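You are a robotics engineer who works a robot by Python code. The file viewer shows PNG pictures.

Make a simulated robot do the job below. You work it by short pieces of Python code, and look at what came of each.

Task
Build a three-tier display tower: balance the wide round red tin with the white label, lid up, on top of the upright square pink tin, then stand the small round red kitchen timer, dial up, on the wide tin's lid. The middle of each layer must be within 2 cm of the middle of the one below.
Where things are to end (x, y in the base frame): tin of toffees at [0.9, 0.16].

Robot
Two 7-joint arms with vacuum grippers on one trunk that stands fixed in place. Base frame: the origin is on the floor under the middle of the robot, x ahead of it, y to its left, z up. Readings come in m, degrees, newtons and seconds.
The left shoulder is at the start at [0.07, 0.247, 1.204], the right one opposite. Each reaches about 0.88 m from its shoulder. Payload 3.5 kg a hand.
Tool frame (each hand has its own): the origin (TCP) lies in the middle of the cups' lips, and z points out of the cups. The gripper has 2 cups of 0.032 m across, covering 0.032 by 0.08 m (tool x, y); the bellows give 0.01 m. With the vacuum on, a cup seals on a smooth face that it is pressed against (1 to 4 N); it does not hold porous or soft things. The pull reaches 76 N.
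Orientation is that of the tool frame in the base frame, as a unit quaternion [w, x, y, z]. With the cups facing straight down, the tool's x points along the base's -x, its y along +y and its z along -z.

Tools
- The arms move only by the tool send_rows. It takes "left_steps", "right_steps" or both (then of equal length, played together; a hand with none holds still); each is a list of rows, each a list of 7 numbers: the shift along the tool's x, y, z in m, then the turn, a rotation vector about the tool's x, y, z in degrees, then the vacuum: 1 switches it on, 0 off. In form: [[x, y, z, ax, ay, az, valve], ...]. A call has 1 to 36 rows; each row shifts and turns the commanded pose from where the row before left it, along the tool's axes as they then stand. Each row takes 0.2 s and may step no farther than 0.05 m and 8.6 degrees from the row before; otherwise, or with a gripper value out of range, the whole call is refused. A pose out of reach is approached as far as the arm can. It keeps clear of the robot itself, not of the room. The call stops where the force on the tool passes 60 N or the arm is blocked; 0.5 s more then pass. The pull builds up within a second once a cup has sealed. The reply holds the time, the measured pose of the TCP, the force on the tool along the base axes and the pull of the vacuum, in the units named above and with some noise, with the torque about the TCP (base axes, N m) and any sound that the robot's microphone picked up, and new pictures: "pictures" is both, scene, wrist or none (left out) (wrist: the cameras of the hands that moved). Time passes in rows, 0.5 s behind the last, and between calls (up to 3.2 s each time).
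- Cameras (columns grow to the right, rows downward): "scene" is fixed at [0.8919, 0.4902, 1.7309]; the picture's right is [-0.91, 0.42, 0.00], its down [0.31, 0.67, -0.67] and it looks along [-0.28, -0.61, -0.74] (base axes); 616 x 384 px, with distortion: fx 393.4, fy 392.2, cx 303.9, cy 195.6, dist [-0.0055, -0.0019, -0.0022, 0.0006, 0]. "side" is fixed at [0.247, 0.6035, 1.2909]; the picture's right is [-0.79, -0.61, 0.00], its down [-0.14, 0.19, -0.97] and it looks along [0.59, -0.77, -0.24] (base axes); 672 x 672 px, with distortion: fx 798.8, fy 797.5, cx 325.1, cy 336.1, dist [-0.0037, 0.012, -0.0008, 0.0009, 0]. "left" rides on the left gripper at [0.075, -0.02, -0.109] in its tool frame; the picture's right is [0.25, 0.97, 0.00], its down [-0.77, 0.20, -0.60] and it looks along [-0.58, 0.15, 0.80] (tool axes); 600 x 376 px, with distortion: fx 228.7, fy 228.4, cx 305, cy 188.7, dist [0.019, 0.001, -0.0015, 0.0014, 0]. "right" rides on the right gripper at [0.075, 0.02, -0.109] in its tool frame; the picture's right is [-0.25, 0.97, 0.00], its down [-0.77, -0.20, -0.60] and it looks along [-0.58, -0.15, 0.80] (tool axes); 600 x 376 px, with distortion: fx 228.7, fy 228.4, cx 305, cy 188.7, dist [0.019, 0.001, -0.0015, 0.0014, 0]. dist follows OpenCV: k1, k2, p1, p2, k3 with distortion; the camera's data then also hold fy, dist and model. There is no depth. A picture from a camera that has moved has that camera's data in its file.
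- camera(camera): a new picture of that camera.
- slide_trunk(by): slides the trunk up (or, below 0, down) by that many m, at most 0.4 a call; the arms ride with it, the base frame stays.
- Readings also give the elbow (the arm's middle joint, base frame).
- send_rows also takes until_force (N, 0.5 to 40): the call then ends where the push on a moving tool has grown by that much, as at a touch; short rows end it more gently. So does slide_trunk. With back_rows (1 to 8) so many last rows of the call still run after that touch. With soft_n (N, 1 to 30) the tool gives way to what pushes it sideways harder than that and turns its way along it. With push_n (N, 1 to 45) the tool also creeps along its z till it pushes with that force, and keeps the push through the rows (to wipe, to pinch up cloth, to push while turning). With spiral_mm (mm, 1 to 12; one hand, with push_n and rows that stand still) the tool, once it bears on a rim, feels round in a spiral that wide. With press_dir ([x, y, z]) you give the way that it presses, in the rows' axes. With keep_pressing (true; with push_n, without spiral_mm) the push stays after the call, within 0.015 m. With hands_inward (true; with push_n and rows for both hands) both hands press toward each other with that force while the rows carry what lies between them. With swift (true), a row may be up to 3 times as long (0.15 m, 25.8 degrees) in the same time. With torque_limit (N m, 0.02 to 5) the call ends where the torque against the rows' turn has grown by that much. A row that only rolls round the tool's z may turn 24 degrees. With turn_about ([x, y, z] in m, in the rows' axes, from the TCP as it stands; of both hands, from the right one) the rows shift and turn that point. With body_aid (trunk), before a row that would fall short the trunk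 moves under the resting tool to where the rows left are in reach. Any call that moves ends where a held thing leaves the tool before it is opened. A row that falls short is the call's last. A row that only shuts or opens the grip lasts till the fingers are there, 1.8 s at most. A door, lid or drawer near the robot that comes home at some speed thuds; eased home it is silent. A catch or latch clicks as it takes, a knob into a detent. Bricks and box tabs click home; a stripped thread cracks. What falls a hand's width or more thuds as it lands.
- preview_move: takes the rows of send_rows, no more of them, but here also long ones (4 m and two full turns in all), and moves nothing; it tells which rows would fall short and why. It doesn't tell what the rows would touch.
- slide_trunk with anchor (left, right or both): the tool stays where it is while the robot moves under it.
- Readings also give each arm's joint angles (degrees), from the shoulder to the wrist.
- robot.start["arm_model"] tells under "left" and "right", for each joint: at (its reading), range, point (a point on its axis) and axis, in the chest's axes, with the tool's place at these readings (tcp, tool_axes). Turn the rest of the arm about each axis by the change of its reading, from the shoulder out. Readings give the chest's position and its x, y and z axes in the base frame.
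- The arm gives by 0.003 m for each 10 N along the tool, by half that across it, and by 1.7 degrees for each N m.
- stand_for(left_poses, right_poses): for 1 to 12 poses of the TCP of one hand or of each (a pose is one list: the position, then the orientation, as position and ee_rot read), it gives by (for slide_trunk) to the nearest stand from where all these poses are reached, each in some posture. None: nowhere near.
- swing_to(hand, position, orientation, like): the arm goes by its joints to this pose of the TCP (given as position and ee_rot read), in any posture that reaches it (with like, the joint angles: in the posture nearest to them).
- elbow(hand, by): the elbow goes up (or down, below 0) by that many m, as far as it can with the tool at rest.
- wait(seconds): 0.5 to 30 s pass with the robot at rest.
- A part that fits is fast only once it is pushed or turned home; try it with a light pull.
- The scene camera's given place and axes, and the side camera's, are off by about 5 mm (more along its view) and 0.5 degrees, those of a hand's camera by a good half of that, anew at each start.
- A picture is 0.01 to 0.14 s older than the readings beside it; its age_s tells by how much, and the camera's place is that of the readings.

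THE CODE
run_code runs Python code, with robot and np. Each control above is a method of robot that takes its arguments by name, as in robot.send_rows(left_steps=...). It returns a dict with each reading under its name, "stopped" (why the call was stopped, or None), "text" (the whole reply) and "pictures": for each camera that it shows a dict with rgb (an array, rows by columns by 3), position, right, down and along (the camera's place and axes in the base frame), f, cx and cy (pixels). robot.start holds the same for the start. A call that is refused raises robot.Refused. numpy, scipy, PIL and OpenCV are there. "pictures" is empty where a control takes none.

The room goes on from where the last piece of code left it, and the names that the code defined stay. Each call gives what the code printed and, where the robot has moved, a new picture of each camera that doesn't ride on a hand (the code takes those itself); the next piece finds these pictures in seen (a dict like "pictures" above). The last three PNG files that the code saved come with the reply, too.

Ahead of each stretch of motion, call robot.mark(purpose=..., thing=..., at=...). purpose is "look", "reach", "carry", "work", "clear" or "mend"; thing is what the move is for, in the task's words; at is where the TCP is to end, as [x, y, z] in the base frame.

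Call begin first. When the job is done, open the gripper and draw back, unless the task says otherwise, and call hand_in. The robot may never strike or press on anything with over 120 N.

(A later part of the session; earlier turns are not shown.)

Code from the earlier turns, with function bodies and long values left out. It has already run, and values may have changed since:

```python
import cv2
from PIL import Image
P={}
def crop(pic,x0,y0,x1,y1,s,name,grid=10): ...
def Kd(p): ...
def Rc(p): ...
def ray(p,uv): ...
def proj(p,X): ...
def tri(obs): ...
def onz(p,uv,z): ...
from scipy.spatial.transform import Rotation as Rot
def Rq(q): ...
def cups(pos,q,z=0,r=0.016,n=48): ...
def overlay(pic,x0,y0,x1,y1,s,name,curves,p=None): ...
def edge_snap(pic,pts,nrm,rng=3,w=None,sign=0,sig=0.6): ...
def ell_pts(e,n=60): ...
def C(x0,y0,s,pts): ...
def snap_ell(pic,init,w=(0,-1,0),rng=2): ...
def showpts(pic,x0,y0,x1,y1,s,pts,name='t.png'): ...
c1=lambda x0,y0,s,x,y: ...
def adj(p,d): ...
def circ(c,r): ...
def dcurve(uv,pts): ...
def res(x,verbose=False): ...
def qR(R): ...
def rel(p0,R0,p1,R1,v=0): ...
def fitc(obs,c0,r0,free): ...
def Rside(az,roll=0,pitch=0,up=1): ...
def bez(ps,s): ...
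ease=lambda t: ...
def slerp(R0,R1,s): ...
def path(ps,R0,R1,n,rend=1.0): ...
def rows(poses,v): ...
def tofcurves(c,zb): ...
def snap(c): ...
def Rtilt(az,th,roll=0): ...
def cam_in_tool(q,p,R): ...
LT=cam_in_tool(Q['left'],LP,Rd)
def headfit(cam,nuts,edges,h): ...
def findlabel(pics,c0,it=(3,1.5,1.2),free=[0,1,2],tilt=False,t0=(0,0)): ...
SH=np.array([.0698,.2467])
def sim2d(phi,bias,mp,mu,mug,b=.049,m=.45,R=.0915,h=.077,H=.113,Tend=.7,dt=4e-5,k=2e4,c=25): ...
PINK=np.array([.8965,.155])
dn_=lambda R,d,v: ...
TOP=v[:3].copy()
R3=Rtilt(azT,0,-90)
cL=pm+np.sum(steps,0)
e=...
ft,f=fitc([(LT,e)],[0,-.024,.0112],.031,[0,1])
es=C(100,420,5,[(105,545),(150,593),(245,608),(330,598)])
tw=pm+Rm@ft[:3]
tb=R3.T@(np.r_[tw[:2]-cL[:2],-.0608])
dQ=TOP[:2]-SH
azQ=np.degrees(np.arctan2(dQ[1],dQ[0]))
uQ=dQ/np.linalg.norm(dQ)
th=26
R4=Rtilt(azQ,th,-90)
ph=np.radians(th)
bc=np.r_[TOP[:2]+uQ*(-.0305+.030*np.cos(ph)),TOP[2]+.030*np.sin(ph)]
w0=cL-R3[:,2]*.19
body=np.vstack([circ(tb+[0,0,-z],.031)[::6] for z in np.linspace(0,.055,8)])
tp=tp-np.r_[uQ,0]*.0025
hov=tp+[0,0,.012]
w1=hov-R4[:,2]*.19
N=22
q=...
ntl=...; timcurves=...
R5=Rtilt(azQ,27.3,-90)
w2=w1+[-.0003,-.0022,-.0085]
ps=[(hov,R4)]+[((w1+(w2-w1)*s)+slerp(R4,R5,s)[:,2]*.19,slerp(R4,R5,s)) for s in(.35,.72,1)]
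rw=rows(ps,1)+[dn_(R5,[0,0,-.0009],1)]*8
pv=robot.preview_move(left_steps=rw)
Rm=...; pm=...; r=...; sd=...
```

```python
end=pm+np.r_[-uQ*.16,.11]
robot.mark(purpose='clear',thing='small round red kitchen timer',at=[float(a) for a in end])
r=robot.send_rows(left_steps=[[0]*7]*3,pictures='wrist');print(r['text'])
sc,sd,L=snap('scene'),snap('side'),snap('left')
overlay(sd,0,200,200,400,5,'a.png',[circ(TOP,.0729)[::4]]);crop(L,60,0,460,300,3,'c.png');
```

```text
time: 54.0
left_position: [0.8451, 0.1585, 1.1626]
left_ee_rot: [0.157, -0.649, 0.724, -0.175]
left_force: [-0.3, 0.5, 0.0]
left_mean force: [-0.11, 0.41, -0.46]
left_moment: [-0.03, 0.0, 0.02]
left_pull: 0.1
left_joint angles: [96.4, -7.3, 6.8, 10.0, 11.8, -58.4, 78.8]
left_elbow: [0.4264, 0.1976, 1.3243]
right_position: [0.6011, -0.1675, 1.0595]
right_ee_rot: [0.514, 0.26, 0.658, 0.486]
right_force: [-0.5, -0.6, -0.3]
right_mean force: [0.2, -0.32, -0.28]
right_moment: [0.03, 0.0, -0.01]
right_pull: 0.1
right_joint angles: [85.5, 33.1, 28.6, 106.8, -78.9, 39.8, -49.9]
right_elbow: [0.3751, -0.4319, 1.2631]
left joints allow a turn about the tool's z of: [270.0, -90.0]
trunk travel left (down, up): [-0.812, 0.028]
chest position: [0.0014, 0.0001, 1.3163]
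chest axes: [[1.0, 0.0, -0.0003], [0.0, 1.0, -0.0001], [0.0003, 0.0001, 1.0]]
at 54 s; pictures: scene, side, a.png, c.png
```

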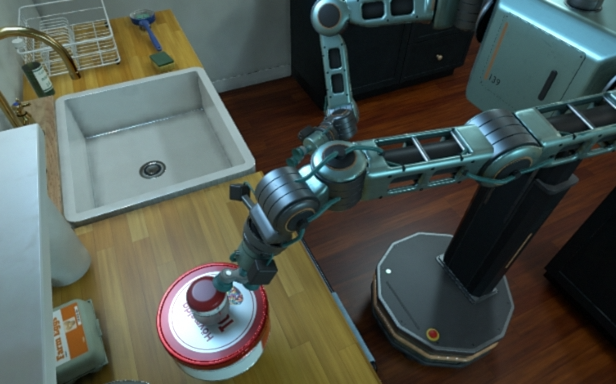

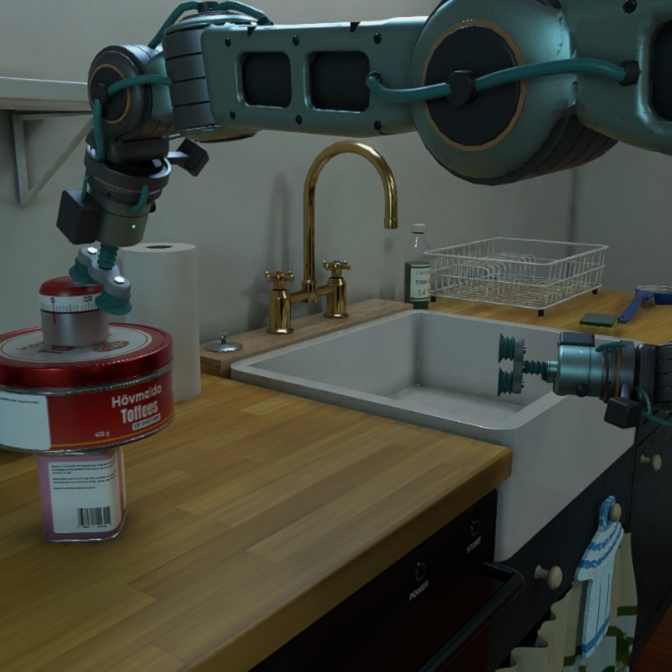

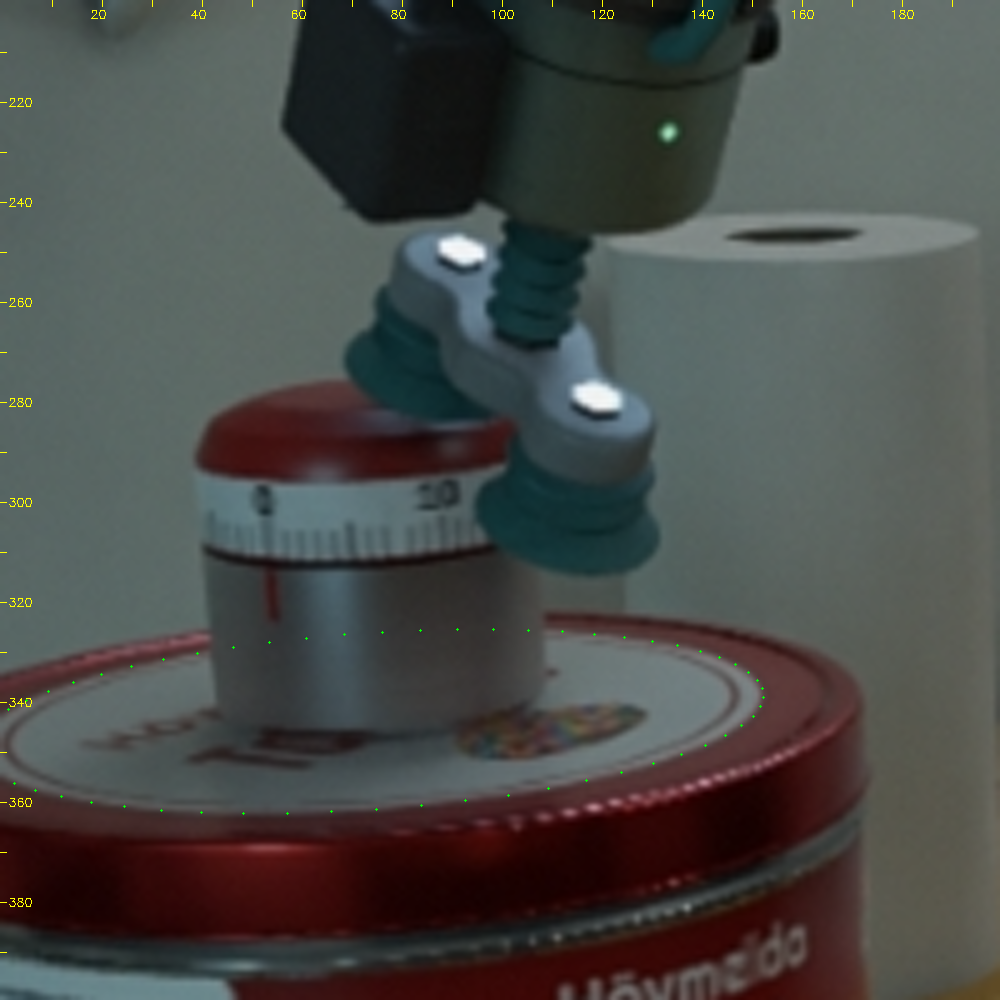

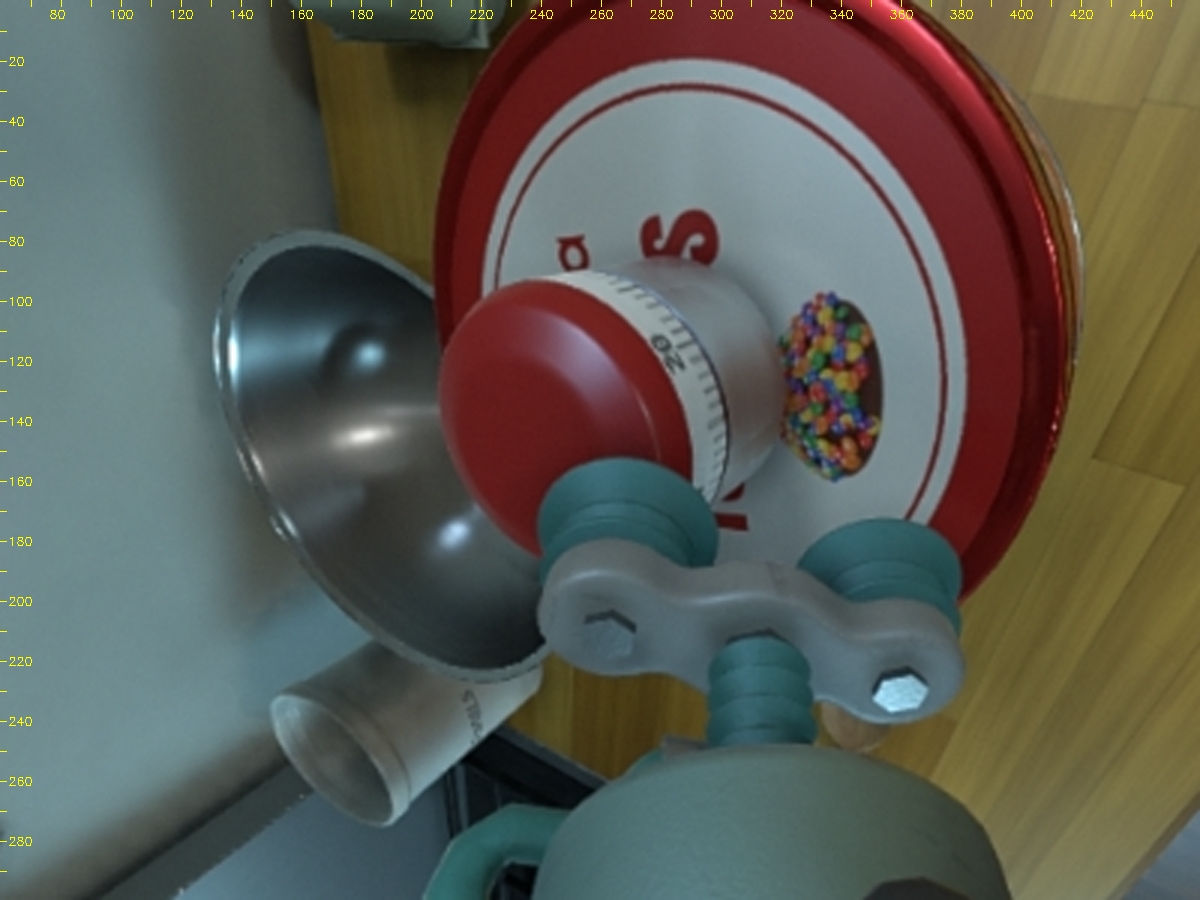

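```python
Lrel=L
pm=np.array(r['left_position'])
ps=path([pm,pm+np.r_[-uQ*.04,.045],end],R5,R5,9)
rw=rows(ps,0);pv=robot.preview_move(left_steps=rw);print(pv['text'])
if 'every row' in pv['text']:
    r=robot.send_rows(left_steps=rw);print(r['text'])
sc,sd=snap('scene'),snap('side')
v=findlabel([sc,sd],TOP)
e=C(60,0,3,[(440,385),(465,312),(535,279),(610,305),(665,370),(692,450),(470,480)])
es=C(0,200,5,[(194,462),(250,477),(330,482),(420,477)])
tm,f=fitc([(Lrel,e),(sd,es)],[.895,.154,1.1535],.031,[0,1,2]);print('timer',tm,f)
print('timer-toffee',np.linalg.norm(tm[:2]-v[:2]),'toffee-pink',np.linalg.norm(v[:2]-PINK))
cv=timcurves(tm[:3],np.array([0,0,1.]))+[circ(v[:3],.0729)[::4]]
overlay(sc,140,230,300,384,6,'b.png',cv)
a=crop(P['side'],0,260,200,560,3,'a.png');b=crop(sd,0,260,200,560,3,'a.png');Image.fromarray(np.hstack([a,b])).save('a.png')
g=lambda p:cv2.cvtColor(p['rgb'][460:545,35:120],cv2.COLOR_RGB2GRAY).astype(np.float32)
print('pink shift px',cv2.phaseCorrelate(g(P['side']),g(sd)))
```

```text
rows 9 max step 0.0345 0.0
every row is in reach
time: 56.2
left_position: [0.6849, 0.1781, 1.2748]
left_ee_rot: [0.156, -0.649, 0.724, -0.176]
left_force: [0.6, 0.8, 0.2]
left_moment: [0.0, -0.02, 0.01]
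left_pull: 0.0
left_joint angles: [139.9, 10.8, 30.6, 84.4, 33.4, -27.7, 70.7]
left_elbow: [0.3183, 0.2972, 1.5685]
right_position: [0.601, -0.1677, 1.0595]
right_ee_rot: [0.514, 0.26, 0.658, 0.486]
right_force: [0.0, -0.6, -0.6]
right_moment: [-0.01, -0.02, 0.02]
right_pull: 0.0
right_joint angles: [85.5, 33.1, 28.6, 106.8, -78.9, 39.8, -49.9]
right_elbow: [0.3751, -0.4319, 1.2631]
left joints allow a turn about the tool's z of: [220.0, -120.0]
trunk travel left (down, up): [-0.812, 0.028]
chest position: [0.0014, -0.0002, 1.3164]
chest axes: [[1.0, 0.0, -0.0003], [0.0, 1.0, 0.0002], [0.0003, -0.0002, 1.0]]
label [0.8929 0.1547 1.1043] [0. 0.] res 0.19 [72, 58]
timer [0.8963 0.1524 1.1562 0.031 ] [ 3.   0.3 -0.8  0.7  1.2  2.1  2.6 -0.1  0.6  1.2  1.3]
timer-toffee 0.004135124419819937 toffee-pink 0.003642374840373717
pink shift px ((0.023676759423779004, 0.007709187929087591), 0.9433967105253244)
at 56 s; pictures: scene, side, b.png, a.png
```

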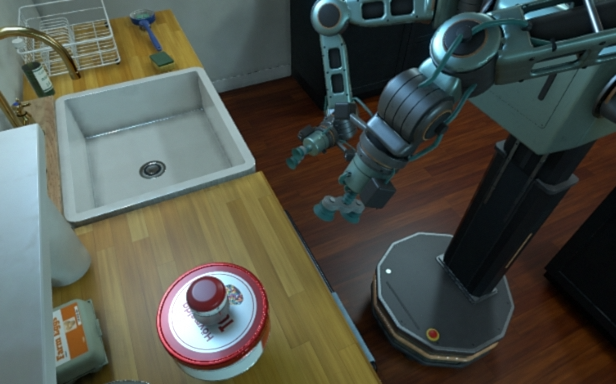

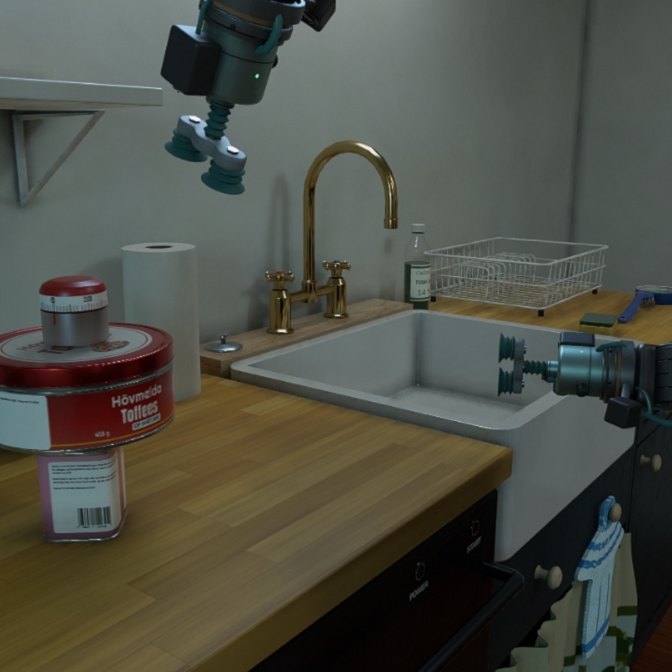

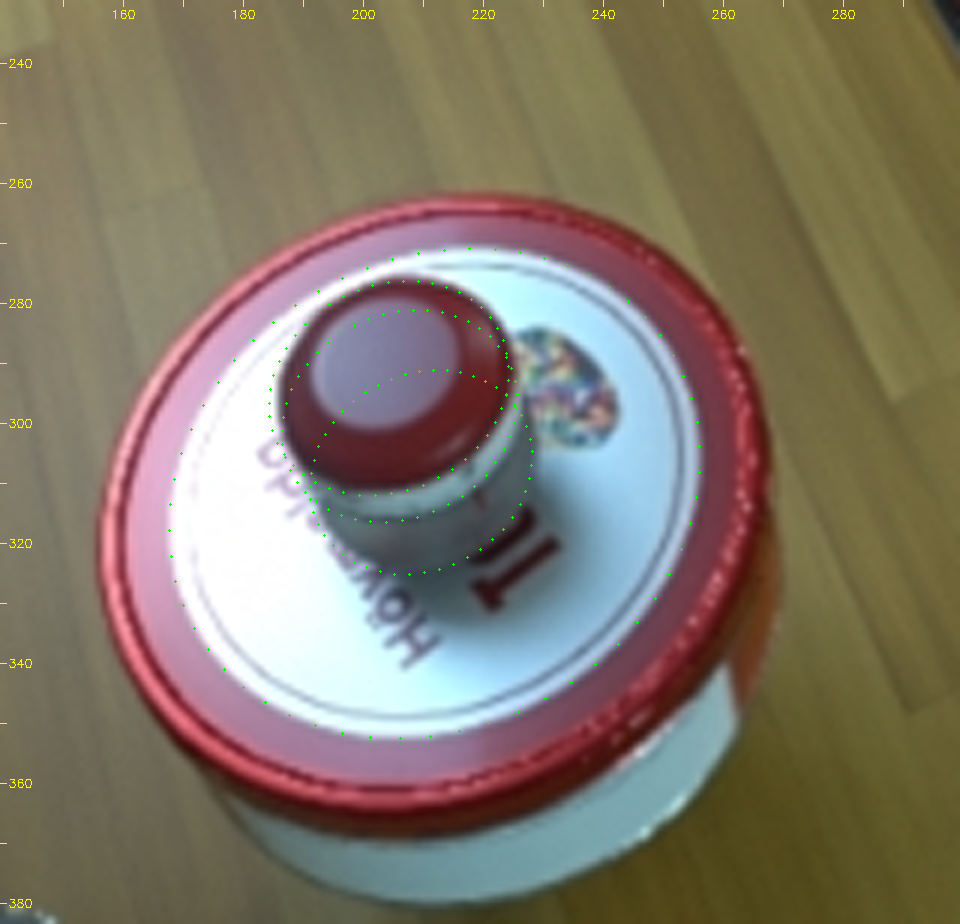

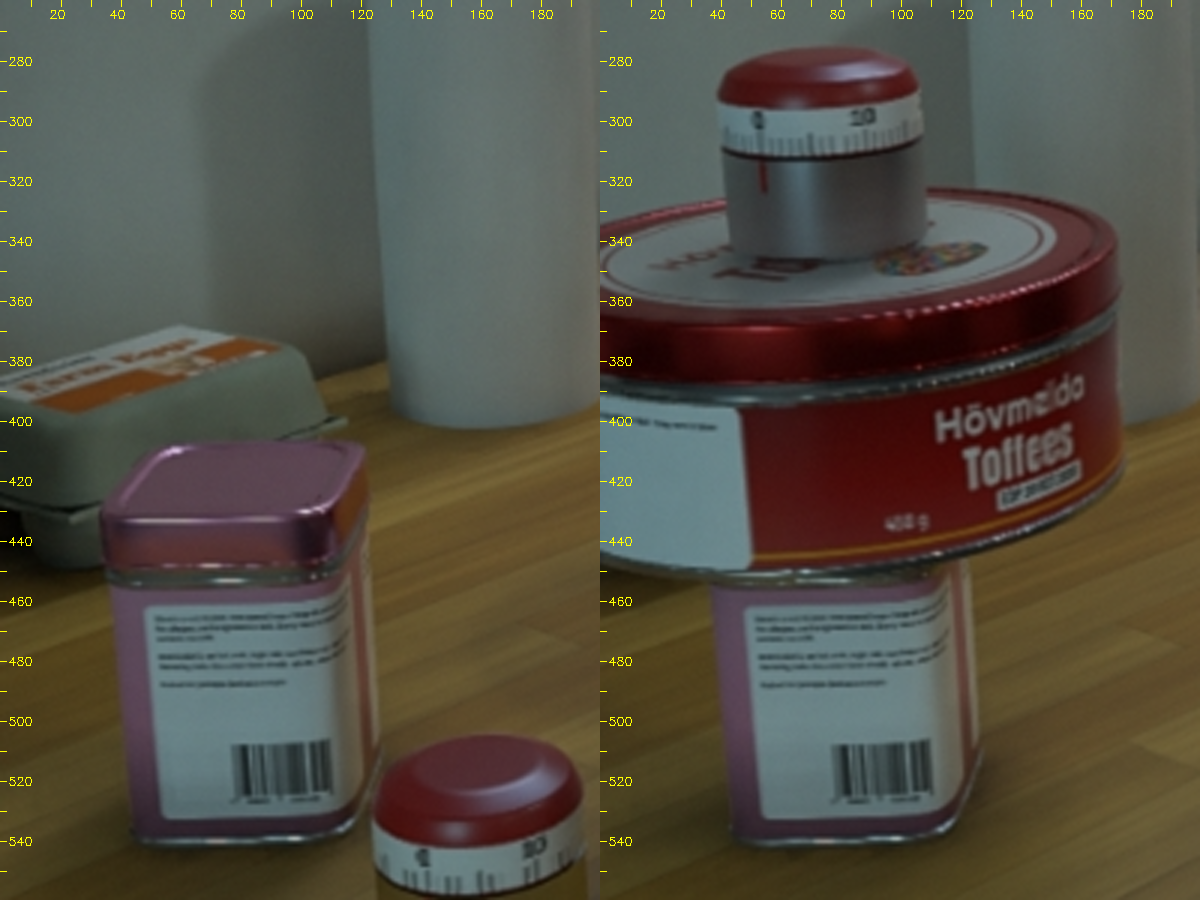

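Request:
hand_in()

```text
Handed in.
```

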